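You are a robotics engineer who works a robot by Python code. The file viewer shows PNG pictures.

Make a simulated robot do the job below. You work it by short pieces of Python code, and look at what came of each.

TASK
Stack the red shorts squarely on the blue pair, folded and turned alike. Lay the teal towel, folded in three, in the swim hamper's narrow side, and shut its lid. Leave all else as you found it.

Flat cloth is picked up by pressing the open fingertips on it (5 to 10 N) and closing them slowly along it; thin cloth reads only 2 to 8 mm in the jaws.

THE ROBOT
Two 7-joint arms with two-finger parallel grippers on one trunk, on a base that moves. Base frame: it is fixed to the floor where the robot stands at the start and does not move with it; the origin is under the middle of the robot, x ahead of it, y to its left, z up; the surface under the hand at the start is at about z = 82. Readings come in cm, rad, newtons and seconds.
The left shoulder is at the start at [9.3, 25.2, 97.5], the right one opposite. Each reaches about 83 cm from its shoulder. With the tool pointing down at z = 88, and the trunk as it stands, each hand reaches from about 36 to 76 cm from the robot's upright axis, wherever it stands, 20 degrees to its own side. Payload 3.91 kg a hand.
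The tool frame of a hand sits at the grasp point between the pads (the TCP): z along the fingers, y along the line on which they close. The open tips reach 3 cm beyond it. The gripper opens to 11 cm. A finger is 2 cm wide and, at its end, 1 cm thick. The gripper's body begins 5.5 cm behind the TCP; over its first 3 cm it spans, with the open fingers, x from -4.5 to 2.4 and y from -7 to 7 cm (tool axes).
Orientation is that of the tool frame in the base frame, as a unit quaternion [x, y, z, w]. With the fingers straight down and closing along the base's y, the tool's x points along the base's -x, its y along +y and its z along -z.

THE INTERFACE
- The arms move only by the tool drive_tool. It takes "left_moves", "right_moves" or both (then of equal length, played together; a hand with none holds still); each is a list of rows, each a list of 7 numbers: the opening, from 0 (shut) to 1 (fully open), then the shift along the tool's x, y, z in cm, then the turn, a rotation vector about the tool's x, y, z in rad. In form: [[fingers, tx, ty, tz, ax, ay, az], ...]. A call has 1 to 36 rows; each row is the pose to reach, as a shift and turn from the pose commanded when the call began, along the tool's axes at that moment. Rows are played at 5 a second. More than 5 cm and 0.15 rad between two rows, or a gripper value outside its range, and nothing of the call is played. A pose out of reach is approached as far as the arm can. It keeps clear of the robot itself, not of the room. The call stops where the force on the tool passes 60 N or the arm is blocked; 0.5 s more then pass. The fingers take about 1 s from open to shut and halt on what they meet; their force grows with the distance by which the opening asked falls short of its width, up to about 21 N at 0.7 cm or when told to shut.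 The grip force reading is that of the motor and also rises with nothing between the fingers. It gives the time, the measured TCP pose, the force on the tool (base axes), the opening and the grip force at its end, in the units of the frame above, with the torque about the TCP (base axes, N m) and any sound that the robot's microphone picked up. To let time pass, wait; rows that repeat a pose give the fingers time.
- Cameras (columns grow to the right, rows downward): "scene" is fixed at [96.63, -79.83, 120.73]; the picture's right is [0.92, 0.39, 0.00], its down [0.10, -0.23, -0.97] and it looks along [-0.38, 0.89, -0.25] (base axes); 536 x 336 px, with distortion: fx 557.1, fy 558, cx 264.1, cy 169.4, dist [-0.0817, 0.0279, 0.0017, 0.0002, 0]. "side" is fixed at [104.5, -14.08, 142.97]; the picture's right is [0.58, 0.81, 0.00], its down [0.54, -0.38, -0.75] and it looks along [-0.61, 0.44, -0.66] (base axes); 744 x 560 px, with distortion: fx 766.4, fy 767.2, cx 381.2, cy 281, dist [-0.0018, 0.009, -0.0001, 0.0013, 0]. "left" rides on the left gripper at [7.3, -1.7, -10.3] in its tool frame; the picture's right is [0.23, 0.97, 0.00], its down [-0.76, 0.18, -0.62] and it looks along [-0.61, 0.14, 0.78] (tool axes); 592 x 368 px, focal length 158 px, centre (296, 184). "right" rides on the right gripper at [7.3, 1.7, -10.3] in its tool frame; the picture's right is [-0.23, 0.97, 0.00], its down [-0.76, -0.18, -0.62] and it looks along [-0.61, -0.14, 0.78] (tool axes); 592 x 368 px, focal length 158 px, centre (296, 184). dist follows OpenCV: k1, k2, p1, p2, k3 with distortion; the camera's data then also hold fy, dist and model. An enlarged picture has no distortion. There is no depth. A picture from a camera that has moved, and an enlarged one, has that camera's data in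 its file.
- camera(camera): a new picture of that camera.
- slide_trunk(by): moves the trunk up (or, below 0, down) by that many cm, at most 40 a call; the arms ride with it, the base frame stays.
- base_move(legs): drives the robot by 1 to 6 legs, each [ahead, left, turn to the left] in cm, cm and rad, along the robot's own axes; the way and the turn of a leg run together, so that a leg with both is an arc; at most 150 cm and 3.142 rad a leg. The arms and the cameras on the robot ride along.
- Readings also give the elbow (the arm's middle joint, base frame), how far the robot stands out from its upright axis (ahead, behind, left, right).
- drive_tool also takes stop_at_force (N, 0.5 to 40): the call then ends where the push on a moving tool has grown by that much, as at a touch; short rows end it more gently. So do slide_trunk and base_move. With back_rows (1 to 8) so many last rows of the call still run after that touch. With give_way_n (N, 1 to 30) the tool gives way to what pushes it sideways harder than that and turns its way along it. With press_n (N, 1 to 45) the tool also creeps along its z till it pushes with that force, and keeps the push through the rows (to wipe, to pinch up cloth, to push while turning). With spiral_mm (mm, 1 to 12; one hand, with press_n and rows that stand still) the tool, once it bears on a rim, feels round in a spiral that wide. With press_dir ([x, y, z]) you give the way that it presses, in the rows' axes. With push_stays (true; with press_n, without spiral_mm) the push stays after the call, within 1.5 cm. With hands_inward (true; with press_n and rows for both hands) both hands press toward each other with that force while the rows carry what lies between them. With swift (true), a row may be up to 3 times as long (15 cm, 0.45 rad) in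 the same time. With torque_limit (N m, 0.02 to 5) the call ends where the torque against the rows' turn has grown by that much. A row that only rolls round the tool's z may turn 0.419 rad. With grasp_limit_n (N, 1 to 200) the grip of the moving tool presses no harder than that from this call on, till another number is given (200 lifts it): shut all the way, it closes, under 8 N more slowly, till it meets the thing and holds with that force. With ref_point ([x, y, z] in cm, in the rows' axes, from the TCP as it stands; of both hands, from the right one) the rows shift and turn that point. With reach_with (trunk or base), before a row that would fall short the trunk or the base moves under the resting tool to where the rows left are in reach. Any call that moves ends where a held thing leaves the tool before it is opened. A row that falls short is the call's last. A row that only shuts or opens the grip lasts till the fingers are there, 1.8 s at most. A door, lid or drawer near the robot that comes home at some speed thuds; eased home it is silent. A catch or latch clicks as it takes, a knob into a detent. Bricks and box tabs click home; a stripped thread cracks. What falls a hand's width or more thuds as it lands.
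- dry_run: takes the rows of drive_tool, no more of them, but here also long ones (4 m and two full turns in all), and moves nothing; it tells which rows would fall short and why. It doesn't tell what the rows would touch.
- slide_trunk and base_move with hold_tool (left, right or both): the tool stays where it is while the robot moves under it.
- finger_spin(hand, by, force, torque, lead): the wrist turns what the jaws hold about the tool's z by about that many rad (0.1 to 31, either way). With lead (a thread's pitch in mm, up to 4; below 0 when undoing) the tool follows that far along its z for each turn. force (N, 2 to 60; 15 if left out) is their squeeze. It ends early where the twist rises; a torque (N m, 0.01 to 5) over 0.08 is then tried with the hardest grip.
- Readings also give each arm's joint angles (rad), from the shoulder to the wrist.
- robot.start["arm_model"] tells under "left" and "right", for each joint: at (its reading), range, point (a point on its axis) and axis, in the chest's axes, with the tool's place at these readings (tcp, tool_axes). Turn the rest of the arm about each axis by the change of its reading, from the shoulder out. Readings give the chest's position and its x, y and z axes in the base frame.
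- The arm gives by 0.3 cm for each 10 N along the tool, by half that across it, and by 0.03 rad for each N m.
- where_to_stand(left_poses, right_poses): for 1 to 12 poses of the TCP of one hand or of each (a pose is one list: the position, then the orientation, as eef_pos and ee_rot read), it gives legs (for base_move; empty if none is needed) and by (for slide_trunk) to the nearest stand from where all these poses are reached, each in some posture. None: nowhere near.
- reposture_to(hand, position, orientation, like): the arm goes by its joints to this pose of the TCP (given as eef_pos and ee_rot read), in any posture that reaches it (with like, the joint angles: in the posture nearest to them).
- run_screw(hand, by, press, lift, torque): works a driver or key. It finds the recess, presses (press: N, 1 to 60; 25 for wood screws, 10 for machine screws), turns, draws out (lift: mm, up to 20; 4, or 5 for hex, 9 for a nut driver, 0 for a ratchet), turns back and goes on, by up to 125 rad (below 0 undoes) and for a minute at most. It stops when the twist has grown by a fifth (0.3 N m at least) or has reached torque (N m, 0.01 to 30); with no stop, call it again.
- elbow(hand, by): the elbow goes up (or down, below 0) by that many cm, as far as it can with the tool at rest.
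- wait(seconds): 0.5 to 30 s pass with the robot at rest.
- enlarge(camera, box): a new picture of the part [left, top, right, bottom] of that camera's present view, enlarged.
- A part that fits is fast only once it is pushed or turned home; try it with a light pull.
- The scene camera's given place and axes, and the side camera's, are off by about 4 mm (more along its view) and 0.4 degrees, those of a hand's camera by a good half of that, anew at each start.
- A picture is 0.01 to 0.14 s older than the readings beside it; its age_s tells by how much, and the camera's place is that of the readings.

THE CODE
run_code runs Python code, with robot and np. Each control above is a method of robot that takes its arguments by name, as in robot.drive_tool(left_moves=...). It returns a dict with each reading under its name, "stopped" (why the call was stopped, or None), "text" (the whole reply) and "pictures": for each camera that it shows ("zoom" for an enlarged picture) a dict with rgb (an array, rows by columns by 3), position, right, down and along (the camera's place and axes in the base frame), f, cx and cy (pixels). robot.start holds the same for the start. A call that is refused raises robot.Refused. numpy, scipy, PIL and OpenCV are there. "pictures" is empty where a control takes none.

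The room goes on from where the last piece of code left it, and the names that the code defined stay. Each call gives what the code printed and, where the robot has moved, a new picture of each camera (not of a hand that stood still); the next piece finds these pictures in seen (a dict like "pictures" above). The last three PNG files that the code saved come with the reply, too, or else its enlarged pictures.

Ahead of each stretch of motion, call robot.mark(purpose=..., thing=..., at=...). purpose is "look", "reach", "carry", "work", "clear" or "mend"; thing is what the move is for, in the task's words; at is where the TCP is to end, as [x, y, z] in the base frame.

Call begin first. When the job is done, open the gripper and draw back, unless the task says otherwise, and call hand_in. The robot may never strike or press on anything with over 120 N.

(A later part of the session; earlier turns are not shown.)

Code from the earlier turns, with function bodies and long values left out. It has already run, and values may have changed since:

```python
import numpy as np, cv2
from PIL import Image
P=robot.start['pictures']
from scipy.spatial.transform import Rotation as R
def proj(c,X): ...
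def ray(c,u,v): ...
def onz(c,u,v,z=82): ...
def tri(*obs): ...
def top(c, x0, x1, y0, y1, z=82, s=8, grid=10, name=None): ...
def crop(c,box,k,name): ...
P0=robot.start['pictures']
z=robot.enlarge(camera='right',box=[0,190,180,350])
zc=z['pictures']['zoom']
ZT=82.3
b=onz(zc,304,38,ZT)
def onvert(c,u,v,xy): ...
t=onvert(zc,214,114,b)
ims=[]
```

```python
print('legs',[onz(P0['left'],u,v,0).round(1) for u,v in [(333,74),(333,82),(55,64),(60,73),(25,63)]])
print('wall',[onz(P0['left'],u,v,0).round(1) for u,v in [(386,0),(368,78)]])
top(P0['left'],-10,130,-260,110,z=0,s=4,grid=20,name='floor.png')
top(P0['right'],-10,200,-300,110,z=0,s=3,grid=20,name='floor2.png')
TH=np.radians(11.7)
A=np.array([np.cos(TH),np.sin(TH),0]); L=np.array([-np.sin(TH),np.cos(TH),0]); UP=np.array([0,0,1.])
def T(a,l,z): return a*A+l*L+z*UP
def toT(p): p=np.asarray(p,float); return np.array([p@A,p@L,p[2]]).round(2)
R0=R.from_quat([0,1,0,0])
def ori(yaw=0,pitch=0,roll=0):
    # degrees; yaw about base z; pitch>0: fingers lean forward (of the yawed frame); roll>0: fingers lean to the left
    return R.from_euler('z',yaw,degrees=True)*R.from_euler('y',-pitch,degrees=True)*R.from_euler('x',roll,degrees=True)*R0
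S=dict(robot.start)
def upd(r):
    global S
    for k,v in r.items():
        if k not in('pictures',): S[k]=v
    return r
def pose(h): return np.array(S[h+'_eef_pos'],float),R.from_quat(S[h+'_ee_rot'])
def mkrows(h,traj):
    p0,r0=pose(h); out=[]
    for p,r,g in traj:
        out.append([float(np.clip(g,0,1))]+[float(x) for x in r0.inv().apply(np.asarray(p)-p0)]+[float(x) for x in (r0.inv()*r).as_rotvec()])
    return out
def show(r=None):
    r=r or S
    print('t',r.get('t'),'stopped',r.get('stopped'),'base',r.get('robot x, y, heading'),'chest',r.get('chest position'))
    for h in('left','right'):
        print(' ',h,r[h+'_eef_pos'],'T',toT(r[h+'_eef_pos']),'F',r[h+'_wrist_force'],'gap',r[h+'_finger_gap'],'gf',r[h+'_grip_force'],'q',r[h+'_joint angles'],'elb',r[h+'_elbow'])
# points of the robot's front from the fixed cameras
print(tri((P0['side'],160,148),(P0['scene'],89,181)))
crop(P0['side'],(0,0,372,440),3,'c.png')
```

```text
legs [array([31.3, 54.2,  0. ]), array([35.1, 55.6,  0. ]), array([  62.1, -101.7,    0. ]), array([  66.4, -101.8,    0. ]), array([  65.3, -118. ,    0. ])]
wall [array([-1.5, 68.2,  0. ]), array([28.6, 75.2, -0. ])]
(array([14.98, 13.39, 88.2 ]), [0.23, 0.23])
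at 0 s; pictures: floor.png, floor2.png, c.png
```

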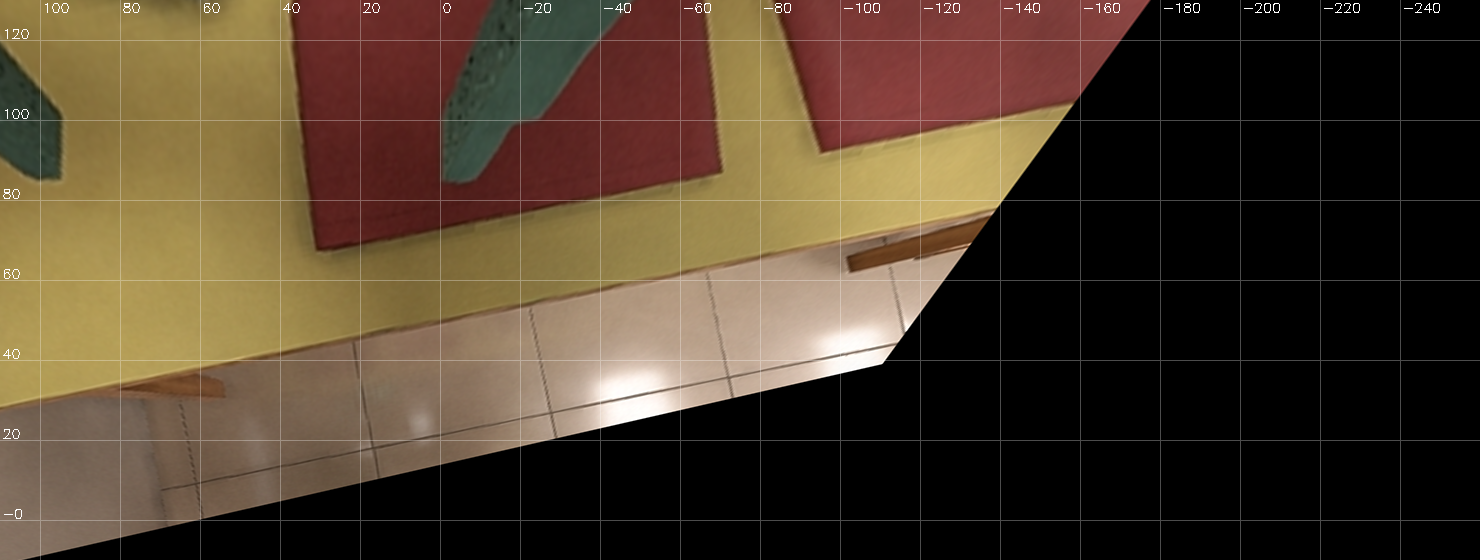

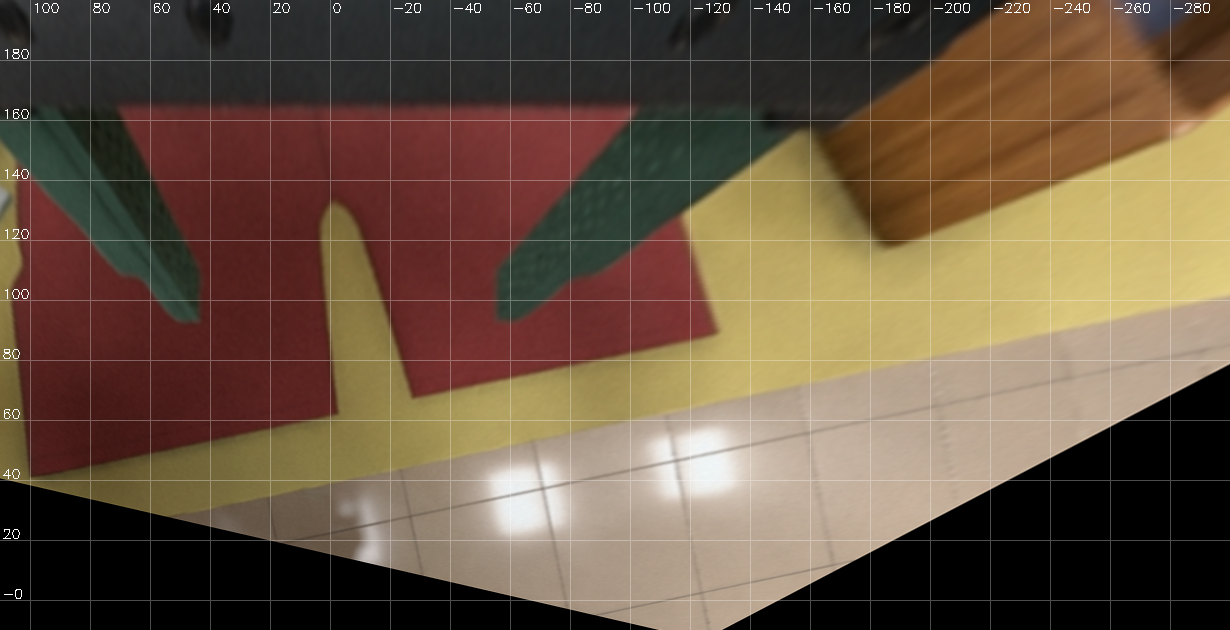

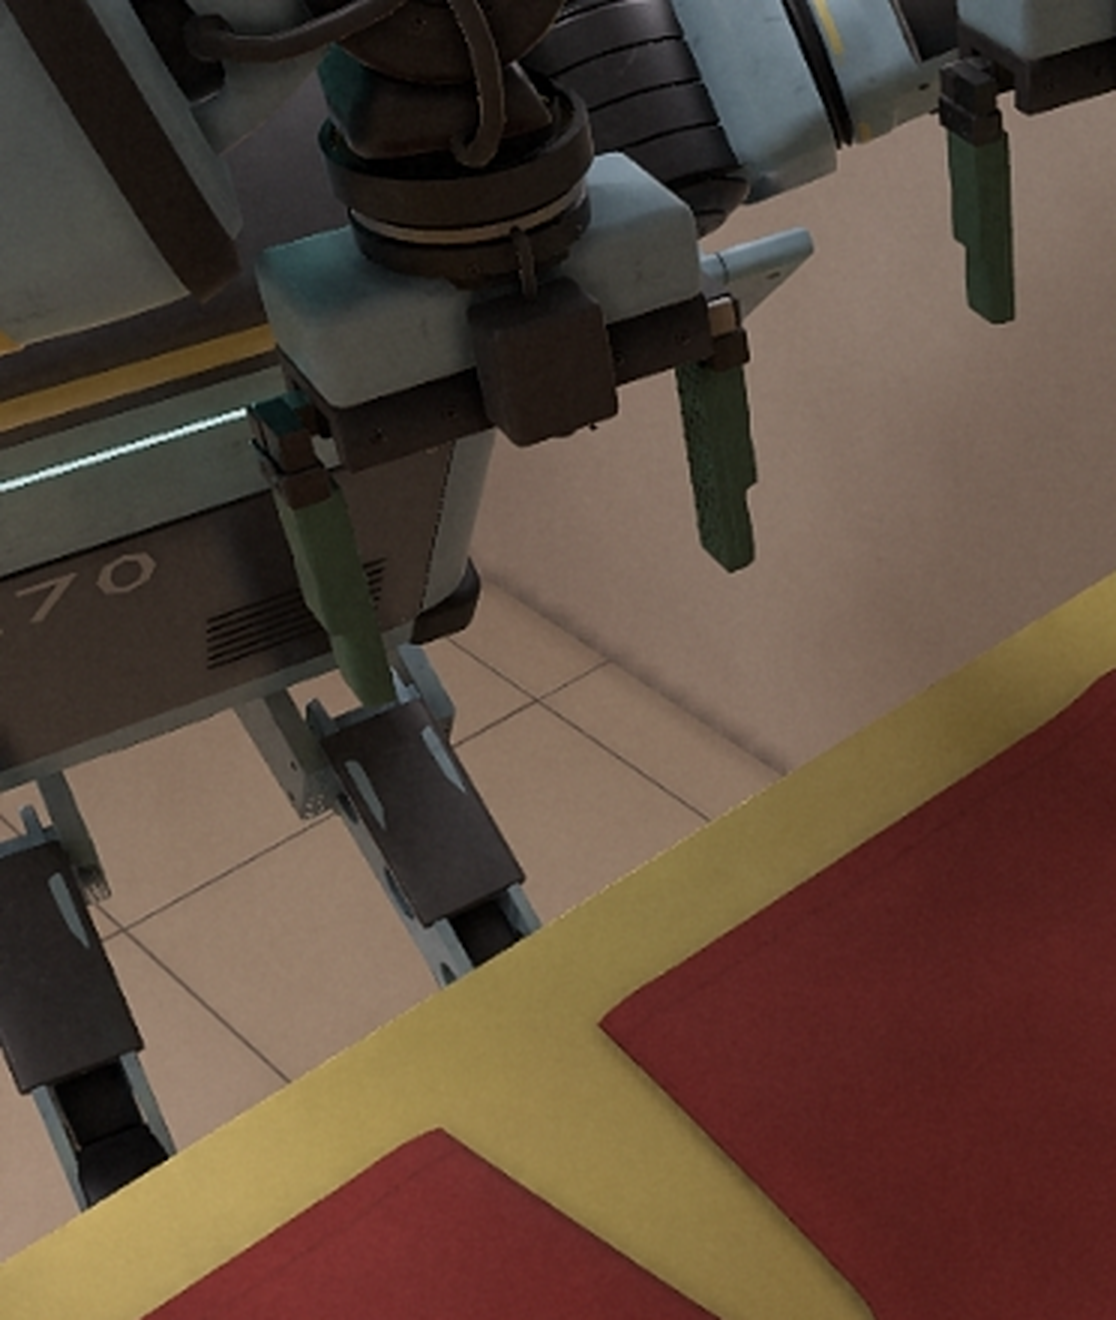

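```python
from scipy.optimize import least_squares
AM=robot.start['arm_model']
def rotm(ax,a):
    x,y,z=ax; K=np.array([[0,-z,y],[z,0,-x],[-y,x,0]]); return np.eye(3)+np.sin(a)*K+(1-np.cos(a))*K@K
AMn={h:dict(at=np.array(AM[h]['at']),pt=np.array(AM[h]['point']),ax=np.array(AM[h]['axis'])/np.linalg.norm(AM[h]['axis'],axis=1)[:,None],tcp=np.array(AM[h]['tcp']),Rt=R.from_matrix(np.array(AM[h]['tool_axes']).T).as_matrix(),rng=np.array(AM[h]['range'])) for h in('left','right')}
def fk(h,q,ch):
    m=AMn[h]; Rm=ch[1].copy(); t=ch[0].copy(); pts=[];axs=[]
    for i in range(7):
        pts.append(Rm@m['pt'][i]+t); axs.append(Rm@m['ax'][i])
        Ri=rotm(m['ax'][i],q[i]-m['at'][i])
        t=t+Rm@(m['pt'][i]-Ri@m['pt'][i]); Rm=Rm@Ri
    return Rm@m['tcp']+t,Rm@m['Rt'],np.array(pts),np.array(axs)
def chest_now(): return np.array(S['chest position'],float),np.array(S['chest axes'],float).T
def chest_at(a,l,head=11.7,fwd=7.7,z=98.69,pitch=0.6474):
    Rz=R.from_euler('z',head,degrees=True).as_matrix()
    return T(a,l,0)+Rz@np.array([fwd,0,z]), Rz@R.from_euler('y',pitch).as_matrix()
def ik(h,p,r,ch,q0,it=60):
    m=AMn[h]; q=np.array(q0,float); lo,hi=m['rng'][:,0]+.03,m['rng'][:,1]-.03; Rg=r.as_matrix()
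    for k in range(it):
        P,Rm,pts,axs=fk(h,q,ch)
        e=np.r_[p-P,20*R.from_matrix(Rg@Rm.T).as_rotvec()]
        if np.linalg.norm(e)<0.02: break
        J=np.vstack([np.cross(axs,P-pts).T,20*axs.T])
        free=np.ones(7,bool)
        for _ in range(3):
            Jf=J*free; dq=Jf.T@np.linalg.solve(Jf@Jf.T+2*np.eye(6),e)
            bad=((q>=hi-1e-6)&(dq>0))|((q<=lo+1e-6)&(dq<0))
            if not bad.any(): break
            free&=~bad
        s=np.abs(dq).max(); 
        if s>.3: dq*=.3/s
        q=np.clip(q+dq,lo,hi)
    return q,float(np.linalg.norm(e)),pts
for h in('left','right'):
    P,Rm,pts,_=fk(h,S[h+'_joint angles'],chest_now()); print(P.round(1),pts.round(1).tolist())
    print(np.linalg.norm(pts[3]-pts[1]),np.linalg.norm(pts[5]-pts[3]),np.linalg.norm(P-pts[5]))
for h,pp in (('right',T(88,-27,85)),('right',T(88,9,85)),('left',T(88,9,85)),('left',T(48,20,85))):
    print(robot.where_to_stand(**{h+'_poses':[list(pp)+list(ori(11.7).as_quat())]})['text'])
```

```text
[ 37.1  33.2 102.4] [[9.3, 18.2, 97.5], [9.3, 25.2, 97.5], [12.1, 34.5, 99.8], [20.7, 55.1, 107.1], [27.2, 49.4, 112.7], [37.3, 33.2, 121.4], [37.2, 33.2, 115.9]]
33.41700208179544 30.87108838030596 19.00915801163014
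[ 46.2   5.3 103.6] [[9.3, -18.2, 97.5], [9.3, -25.2, 97.5], [18.1, -25.5, 102.2], [38.4, -23.3, 113.7], [42.7, -14.7, 117.4], [46.1, 5.2, 122.6], [46.2, 5.2, 117.1]]
33.41658761705284 30.86337631228558 18.996158589132868
legs: [[22.5, 0.0, 0.0], [0.0, 0.0, 0.524]]
by: 0.0
legs: [[22.5, 22.5, 0.0], [0.0, 0.0, 0.524]]
by: 10.0
legs: [[22.5, -7.5, 0.0], [0.0, 0.0, -0.262]]
by: 0.0
legs: []
by: 0.0
at 0 s; pictures: scene, side
```

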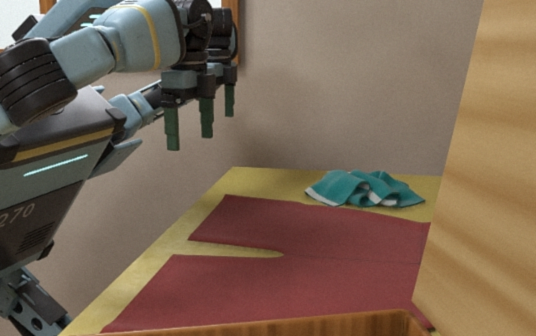

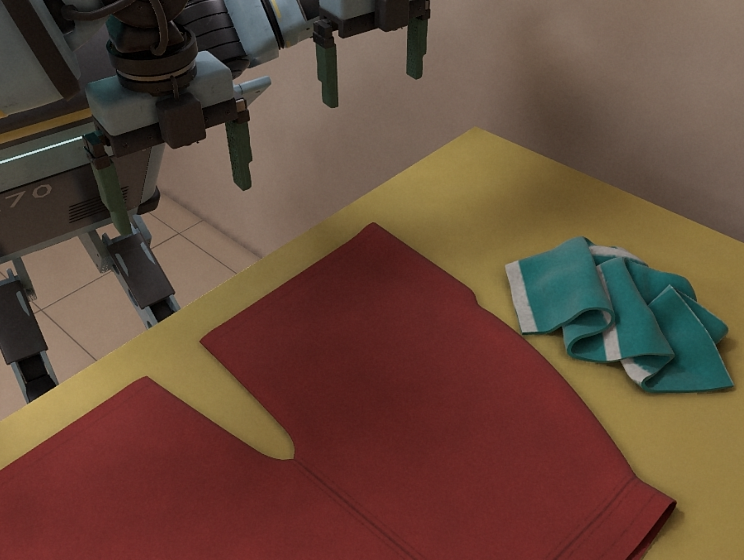

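```python
def base_pose(): return np.array(S['robot x, y, heading'],float)
def leg_to(a,l,head):
    x,y,h=base_pose(); tgt=T(a,l,0); d=np.array([tgt[0]-x,tgt[1]-y]); c,s=np.cos(h),np.sin(h)
    d=np.array([c*d[0]+s*d[1],-s*d[0]+c*d[1]]); w=np.radians(head)-h
    if abs(w)>1e-4:
        V=np.array([[np.sin(w),-(1-np.cos(w))],[1-np.cos(w),np.sin(w)]])/w; d=np.linalg.solve(V,d)
    return [float(d[0]),float(d[1]),float(w)]
from scipy.interpolate import CubicSpline, PchipInterpolator
from scipy.spatial.transform import RotationSpline, Slerp
def sample(wps,n,ease=True):
    # wps: list of (p,R,g) incl. the start; smooth curve through them, n rows
    P=np.array([w[0] for w in wps],float); Rs=R.concatenate([w[1] for w in wps]); G=np.array([w[2] for w in wps],float)
    d=np.maximum(np.linalg.norm(np.diff(P,axis=0),axis=1),30*(Rs[:-1].inv()*Rs[1:]).magnitude())+1e-3
    s=np.r_[0,np.cumsum(d)]/d.sum()
    u=np.arange(1,n+1)/n
    if ease: u=0.45*u+0.55*(3*u*u-2*u**3)
    u=np.clip(u,0,s[-1])
    Pp=PchipInterpolator(s,P)(u); Rr=Slerp(s,Rs)(u); Gg=np.interp(u,s,G)
    return [(Pp[i],Rr[i],Gg[i]) for i in range(n)]
def steps(st,tr):
    P=np.array([st[0]]+[t[0] for t in tr]); Rs=R.concatenate([st[1]]+[t[1] for t in tr])
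    return np.linalg.norm(np.diff(P,axis=0),axis=1).max(),(Rs[:-1].inv()*Rs[1:]).magnitude().max()
GR={'left':1.0,'right':1.0}
def plan(left=None,right=None,v=4.0,w=0.13,n=None,ease=True):
    W={h:[(*pose(h),GR[h])]+list(x) for h,x in(('left',left),('right',right)) if x}
    for k in ([n] if n else range(1,80)):
        tr={h:sample(x,k,ease) for h,x in W.items()}
        st=[steps(W[h][0],tr[h]) for h in W]
        if all(a<=v and b<=w for a,b in st): break
    return tr
LOG=[]
def play(tr,**kw):
    r=robot.drive_tool(**{h+'_moves':mkrows(h,t) for h,t in tr.items()},**kw); upd(r)
    for h,t in tr.items(): GR[h]=t[-1][2]
    LOG.append(r['text']); show(r)
    for h,t in tr.items():
        p,q=pose(h); print('   err',h,(p-t[-1][0]).round(2),round(float((q.inv()*t[-1][1]).magnitude()),3))
    return r
def dry(tr):
    r=robot.dry_run(**{h+'_moves':mkrows(h,t) for h,t in tr.items()}); return r['text']
lg=leg_to(19,-9,11.7); print(lg)
robot.mark(purpose='reach',thing='red shorts',at=[64.6,9.6,103.6])
r=upd(robot.base_move(legs=[lg])); show(r); print(r['text'])
```

```text
[19.83584489215082, -6.855610892927016, 0.20620352248333654]
t 2.0 stopped None base [20.49, -4.97, 0.207] chest [27.82, -3.21, 98.7]
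  left [49.78, 35.36, 102.38] T [ 55.92  24.53 102.38] F [0.4, 0.1, 0.2] gap 11.0 gf 0.1 q [2.915, 1.197, -1.559, 2.08, -0.979, 2.002, -2.128] elb [29.2, 53.41, 107.13]
  right [64.48, 9.89, 103.57] T [ 65.15  -3.39 103.57] F [0.4, 0.1, 0.3] gap 11.0 gf 0.1 q [2.714, 0.033, -1.429, 1.337, 2.026, -1.813, 1.395] elb [62.69, -19.68, 113.69]
t: 2.0
left_eef_pos: [49.78, 35.36, 102.38]
left_ee_rot: [-0.101, 0.995, -0.001, -0.004]
left_wrist_force: [0.4, 0.1, 0.2]
left_moment: [-0.02, 0.06, -0.01]
left_finger_gap: 11.0
left_grip_force: 0.1
left_joint angles: [2.915, 1.197, -1.559, 2.08, -0.979, 2.002, -2.128]
left_elbow: [29.2, 53.41, 107.13]
right_eef_pos: [64.48, 9.89, 103.57]
right_ee_rot: [-0.105, 0.995, 0.003, 0.002]
right_wrist_force: [0.4, 0.1, 0.3]
right_moment: [-0.02, 0.05, 0.0]
right_finger_gap: 11.0
right_grip_force: 0.1
right_joint angles: [2.714, 0.033, -1.429, 1.337, 2.026, -1.813, 1.395]
right_elbow: [62.69, -19.68, 113.69]
trunk travel left (down, up): [-23.3, 28.1]
robot x, y, heading: [20.49, -4.97, 0.207]
stands out: [51.0, 32.0, 62.0, 31.0]
chest position: [27.82, -3.21, 98.7]
chest axes: [[0.7805, 0.1636, -0.6034], [-0.2051, 0.9787, 0.0001], [0.5906, 0.1237, 0.7974]]
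at 2 s; pictures: scene, right, left, side
```

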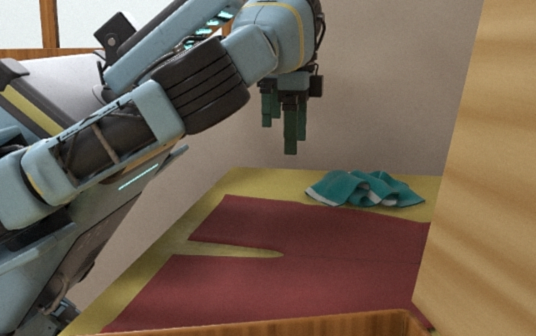

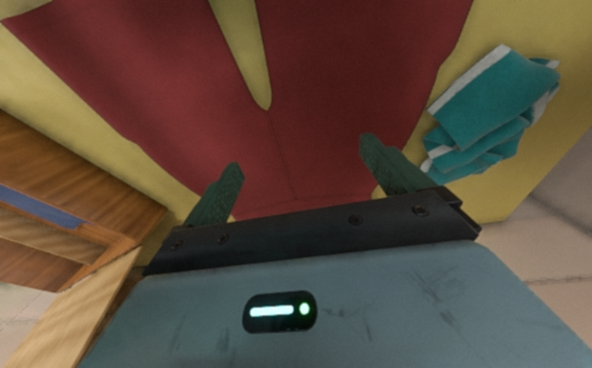

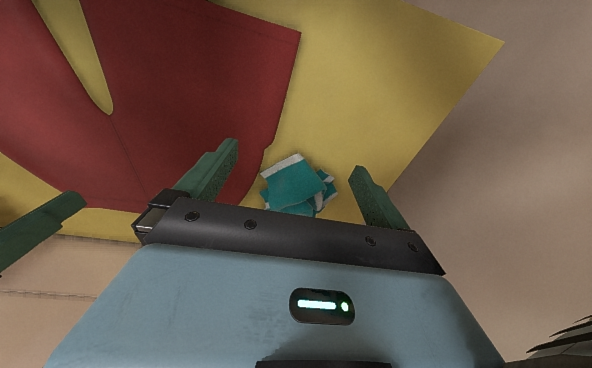

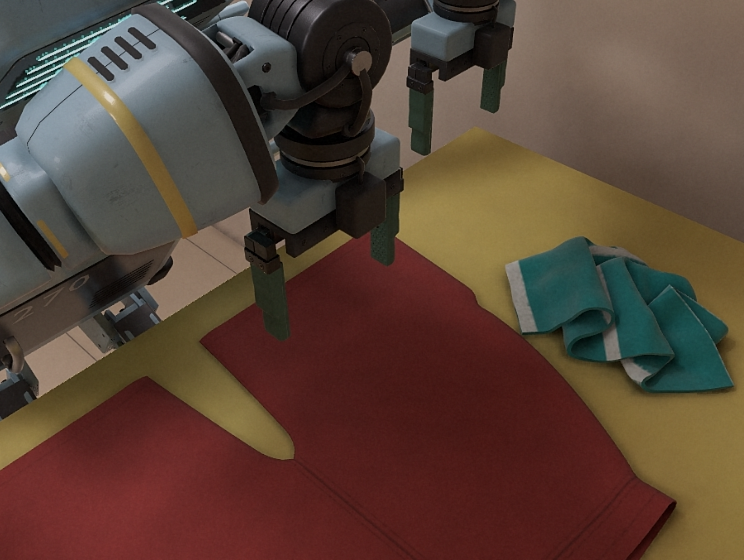

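```python
P1=dict(seen)
def zoom(cam,box,name=None,k=2):
    c=robot.enlarge(camera=cam,box=box)['pictures']['zoom']
    if name: Image.fromarray(c['rgb']).resize((c['rgb'].shape[1]*k,c['rgb'].shape[0]*k),Image.LANCZOS).save(name)
    return c
def topT(c,a0,a1,l0,l1,z=82.4,s=8,grid=10,name=None,frame=None):
    # up = +a, left = +l  (frame: origin, ax_a, ax_l)
    O,Aa,Ll=frame if frame else (np.zeros(3),A,L)
    xs=np.arange(a1,a0,-1/s); ys=np.arange(l1,l0,-1/s)
    X,Y=np.meshgrid(xs,ys,indexing='ij')
    W=O+X[...,None]*Aa+Y[...,None]*Ll; W[...,2]=z
    uv=np.nan_to_num(proj(c,W),nan=-1e4).astype(np.float32)
    im=cv2.remap(np.ascontiguousarray(c['rgb']),uv[...,0],uv[...,1],cv2.INTER_CUBIC)
    if grid:
        ov=im.copy()
        for x in np.arange(np.ceil(a0/grid)*grid,a1,grid):
            r=int(round((a1-x)*s)); cv2.line(ov,(0,r),(im.shape[1],r),(255,255,255),1)
        for y in np.arange(np.ceil(l0/grid)*grid,l1,grid):
            q=int(round((l1-y)*s)); cv2.line(ov,(q,0),(q,im.shape[0]),(255,255,255),1)
        im=cv2.addWeighted(im,.78,ov,.22,0)
        for x in np.arange(np.ceil(a0/grid)*grid,a1,grid):
            r=int(round((a1-x)*s)); cv2.putText(im,'%g'%x,(2,r-2),0,.45,(255,255,255),1)
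        for y in np.arange(np.ceil(l0/grid)*grid,l1,grid):
            q=int(round((l1-y)*s)); cv2.putText(im,'%g'%y,(q+2,12),0,.45,(255,255,255),1)
    if name: Image.fromarray(im).save(name)
    return im
z1=zoom('right',[0,100,260,368],'z.png')
topT(P1['right'],35,120,-110,55,z=82.6,name='t.png')
pl=np.array([82,-52,106.]); 
tr=plan(right=[(np.array([72,-25,106.]),ori(10),1),(pl,ori(8),1)])
print(len(tr['right']),dry(tr))
```

```text
21 right hand would fall short: row 14, 15, 16, 17, 18, 19, 20, 21 (row 14: joint 1, 6 at its end (1 is at the shoulder); short by 3.4 cm and 0.0 rad; another posture of the arm reaches the last pose; with reach_with the robot looks for a place from which the rows are in reach)
at 2 s; pictures: scene, side, z.png, t.png
```

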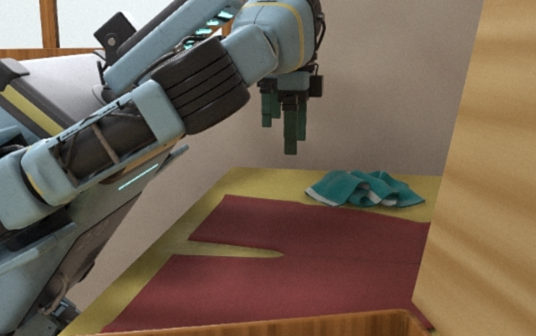

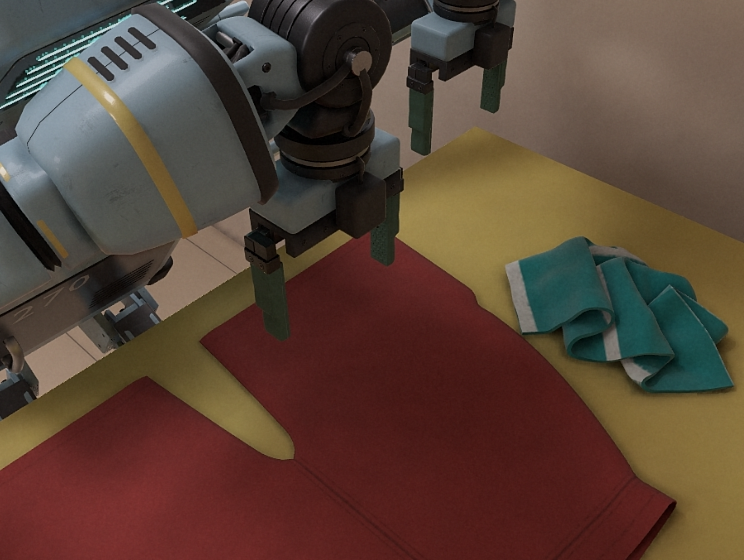

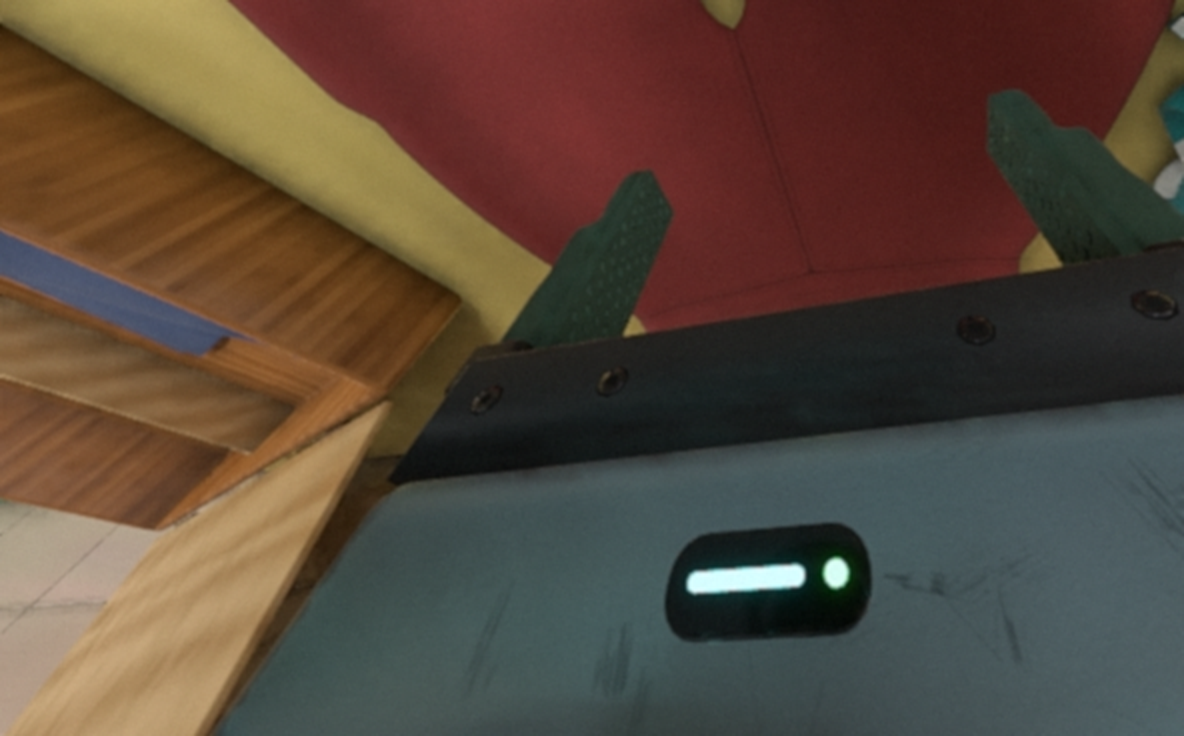

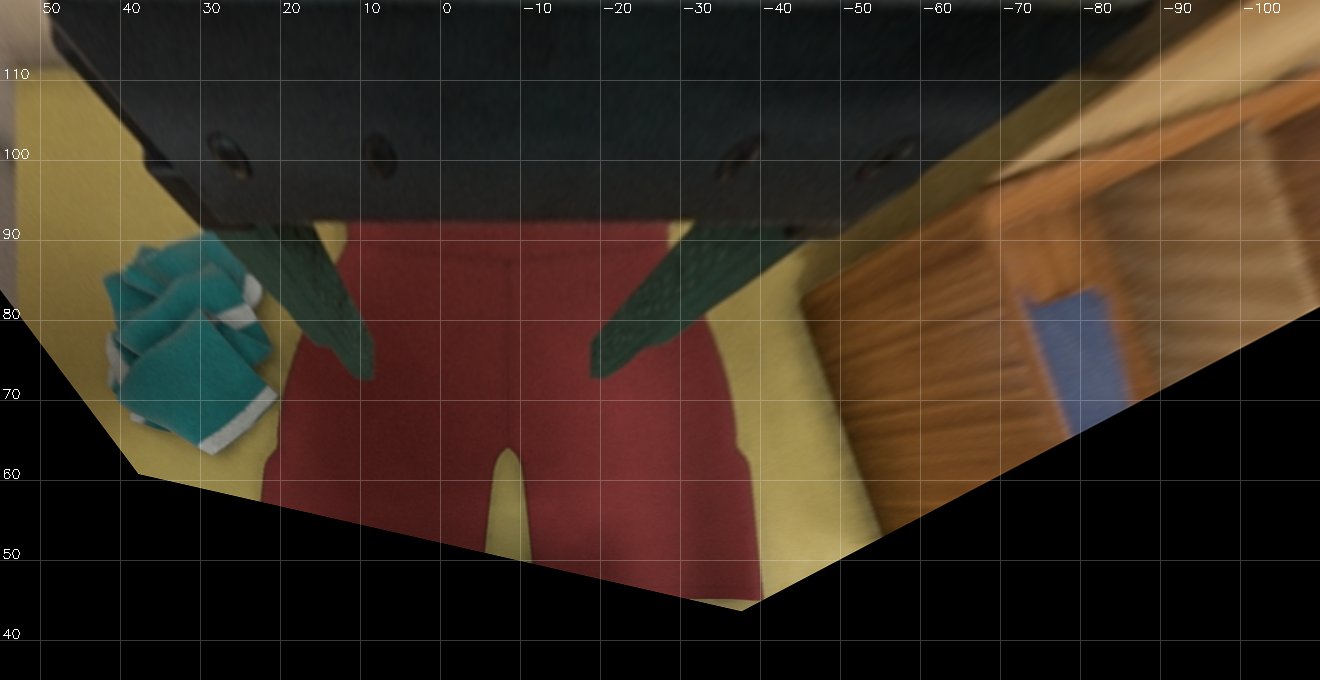

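```python
for (x,y,zz,yaw,pit,rol) in [(80,-52,106,8,10,0),(82,-54,106,0,15,0),(82,-54,106,-15,15,0),(82,-56,106,8,12,-15),(84,-56,107,8,20,-15),(78,-52,104,8,0,0),(80,-54,104,8,0,-20),(82,-56,104,8,8,-25)]:
    rr=ori(yaw,pit,rol)
    tr=plan(right=[(np.array([74,-25,105.]),ori((yaw+11.7)/2,pit/2,rol/2),1),(np.array([x,y,zz*1.]),rr,1)])
    cam=np.array([x,y,zz])+rr.apply([7.3,1.7,-10.3])
    print((x,y,zz,yaw,pit,rol),cam.round(0),toT(cam),len(tr['right']),dry(tr)[:200])
```

```text
(80, -52, 106, 8, 10, 0) [ 71. -52. 115.] [ 58.94 -64.87 114.88] 21 every row is in reach
(82, -54, 106, 0, 15, 0) [ 72. -52. 114.] [ 60.18 -65.87 114.06] 22 every row is in reach
(82, -54, 106, -15, 15, 0) [ 73. -50. 114.] [ 61.43 -63.62 114.06] 22 every row is in reach
(82, -56, 106, 8, 12, -15) [ 72. -53. 114.] [ 60.12 -66.58 113.78] 22 right hand would fall short: row 16, 17 (row 16: joint 1, 6 at its end (1 is at the shoulder); short by 3.6 cm and 0.017 rad; another posture of the arm reaches the last pose; with reach_with the robo
(84, -56, 107, 8, 20, -15) [ 73. -53. 113.] [ 61.09 -66.92 113.44] 22 every row is in reach
(78, -52, 104, 8, 0, 0) [ 71. -51. 114.] [ 58.66 -64.57 114.3 ] 21 right hand would fall short: row 15, 16, 17, 18, 19, 20, 21 (row 15: joint 1, 6 at its end (1 is at the shoulder); short by 2.1 cm and 0.0 rad; another posture of the arm reaches the last pose; with r
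(80, -54, 104, 8, 0, -20) [ 72. -50. 113.] [ 60.43 -63.52 113.1 ] 21 right hand would fall short: row 12, 13, 14, 15, 16, 17, 18, 19, 20, 21 (row 12: joint 1, 6 at its end (1 is at the shoulder); short by 0.8 cm and 0.0 rad; another posture of the arm reaches the last 
(82, -56, 104, 8, 8, -25) [ 73. -51. 112.] [ 60.91 -65.04 111.52] 22 right hand would fall short: row 13, 14, 15, 16, 17, 18, 19, 20, 21, 22 (row 13: joint 1, 6 at its end (1 is at the shoulder); short by 2.7 cm and 0.017 rad; another posture of the arm reaches the las
at 2 s; pictures: scene, side
```

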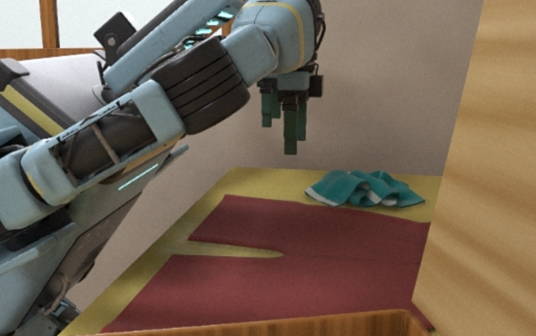

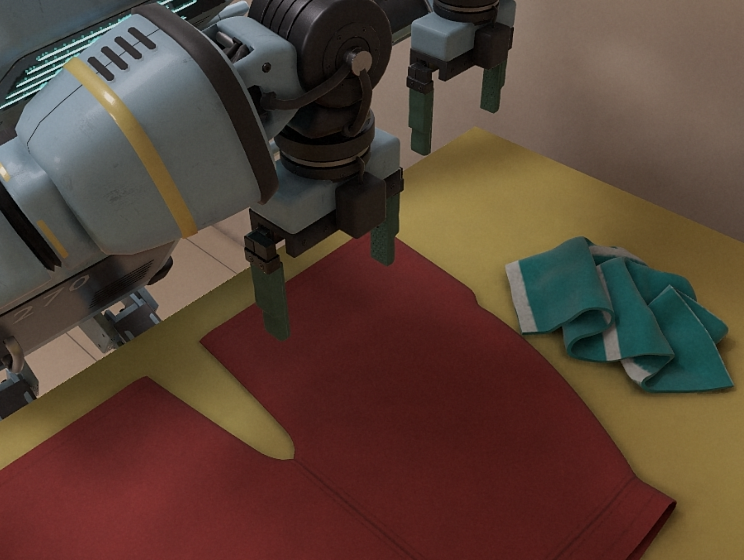

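```python
robot.mark(purpose='look',thing='blue pair in the swim hamper',at=[80,-52,106])
tr=plan(right=[(np.array([74,-25,105.]),ori(9.85,5),1),(np.array([80,-52,106.]),ori(8,10),1)])
r=play(tr)
P2={k:robot.camera(camera=k)['pictures'][k] for k in('right','side','scene')}
z2=zoom('right',[130,0,460,205],'z.png',3)
topT(P2['right'],35,120,-125,-25,z=84,s=10,name='t.png')
```

```text
t 6.5 stopped None base [20.53, -4.98, 0.207] chest [27.85, -3.21, 98.6]
  left [49.78, 35.33, 102.41] T [ 55.91  24.5  102.41] F [0.0, 0.4, 0.1] gap 11.0 gf 0.1 q [2.916, 1.196, -1.557, 2.079, -0.977, 2.004, -2.128] elb [29.28, 53.38, 106.99]
  right [79.91, -52.05, 106.02] T [ 67.69 -67.17 106.02] F [0.3, -0.2, 0.2] gap 11.0 gf 0.0 q [2.955, 1.21, -1.698, 1.213, 1.602, -2.014, 0.056] elb [51.59, -54.7, 106.91]
   err right [-0.09 -0.05  0.02] 0.006
at 6 s; pictures: scene, right, side, z.png, t.png
```

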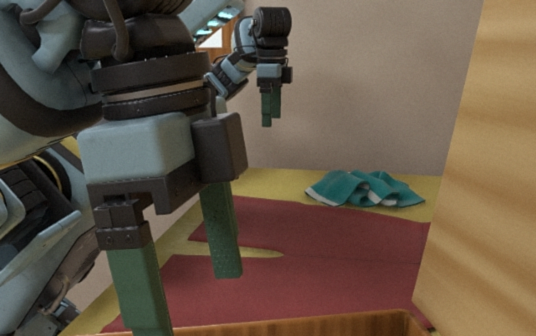

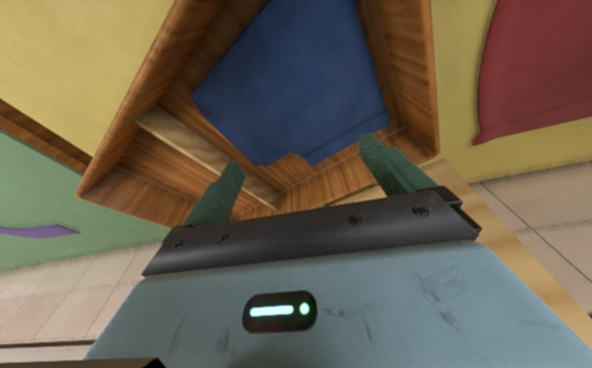

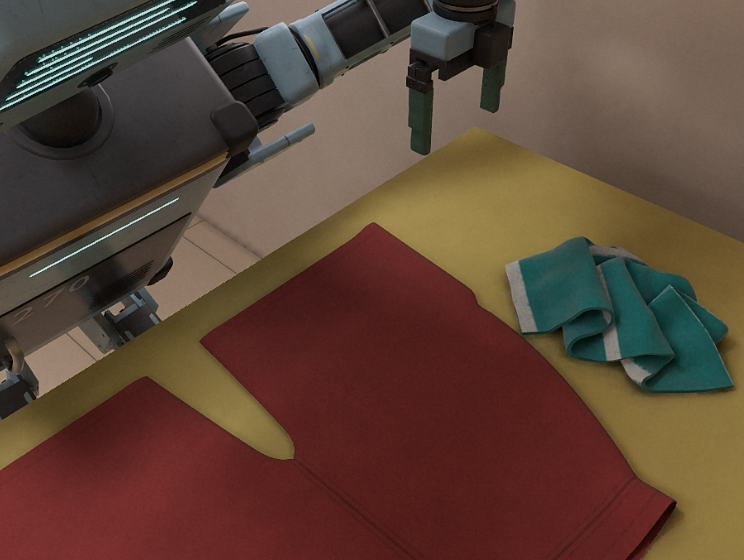

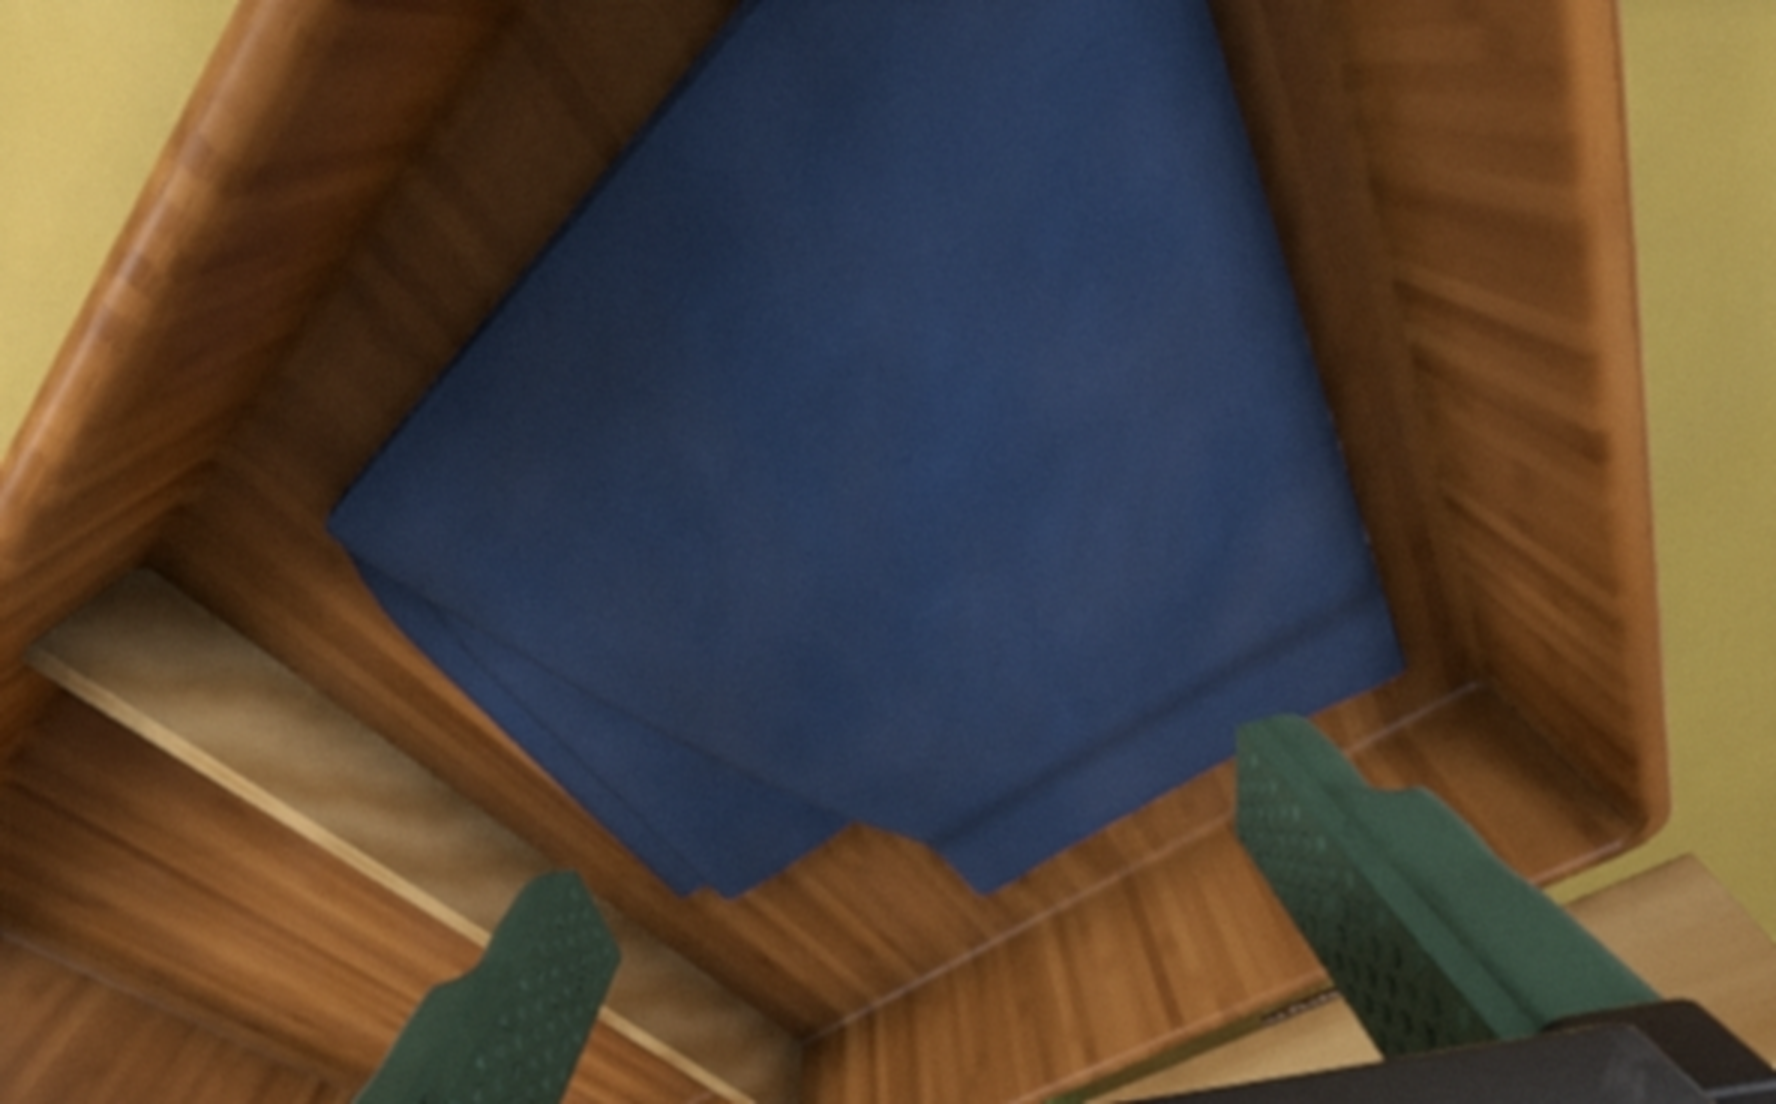

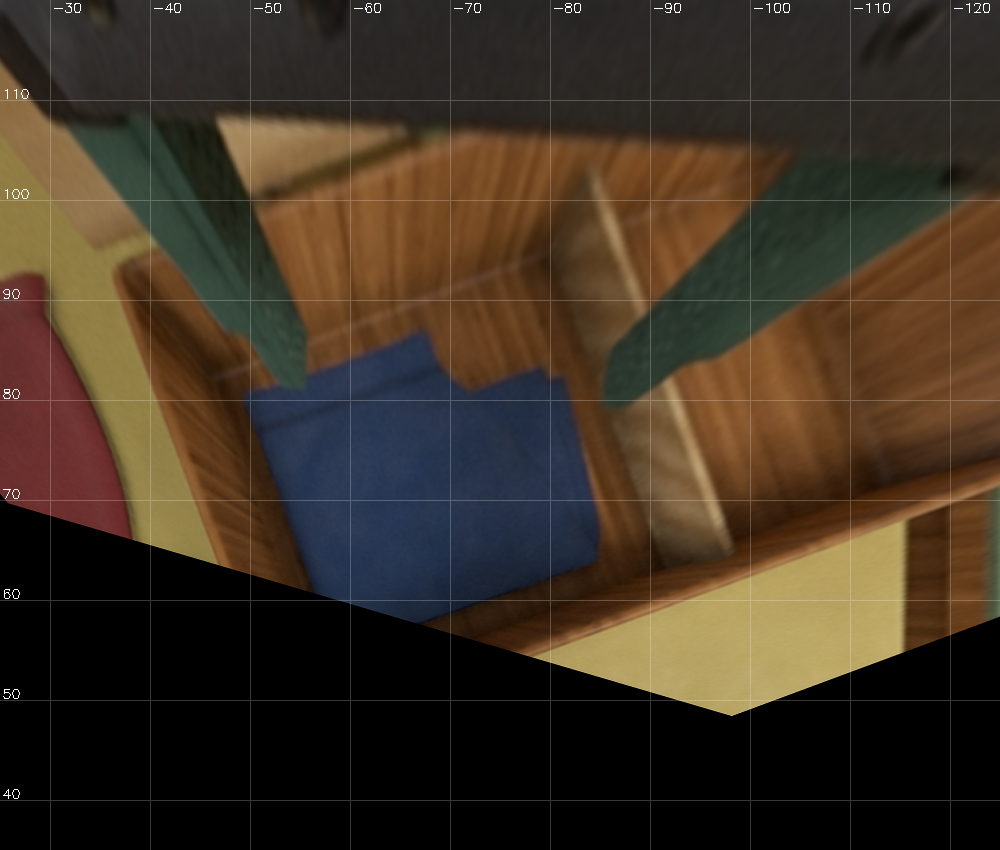

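```python
def enh(c,name,k=2,g=2.0):
    im=np.clip((c['rgb'].astype(float)/255)**0.8*g*255,0,255).astype(np.uint8)
    Image.fromarray(im).resize((im.shape[1]*k,im.shape[0]*k),Image.LANCZOS).save(name)
za=zoom('right',[180,70,330,175]); enh(za,'a.png',3,1.7)
zb=zoom('right',[290,60,420,175]); enh(zb,'b.png',2,1.7)
zs=zoom('side',[590,440,720,560]); enh(zs,'c.png',2,1.5)
```

```text
at 6 s; pictures: a.png, b.png, c.png
```

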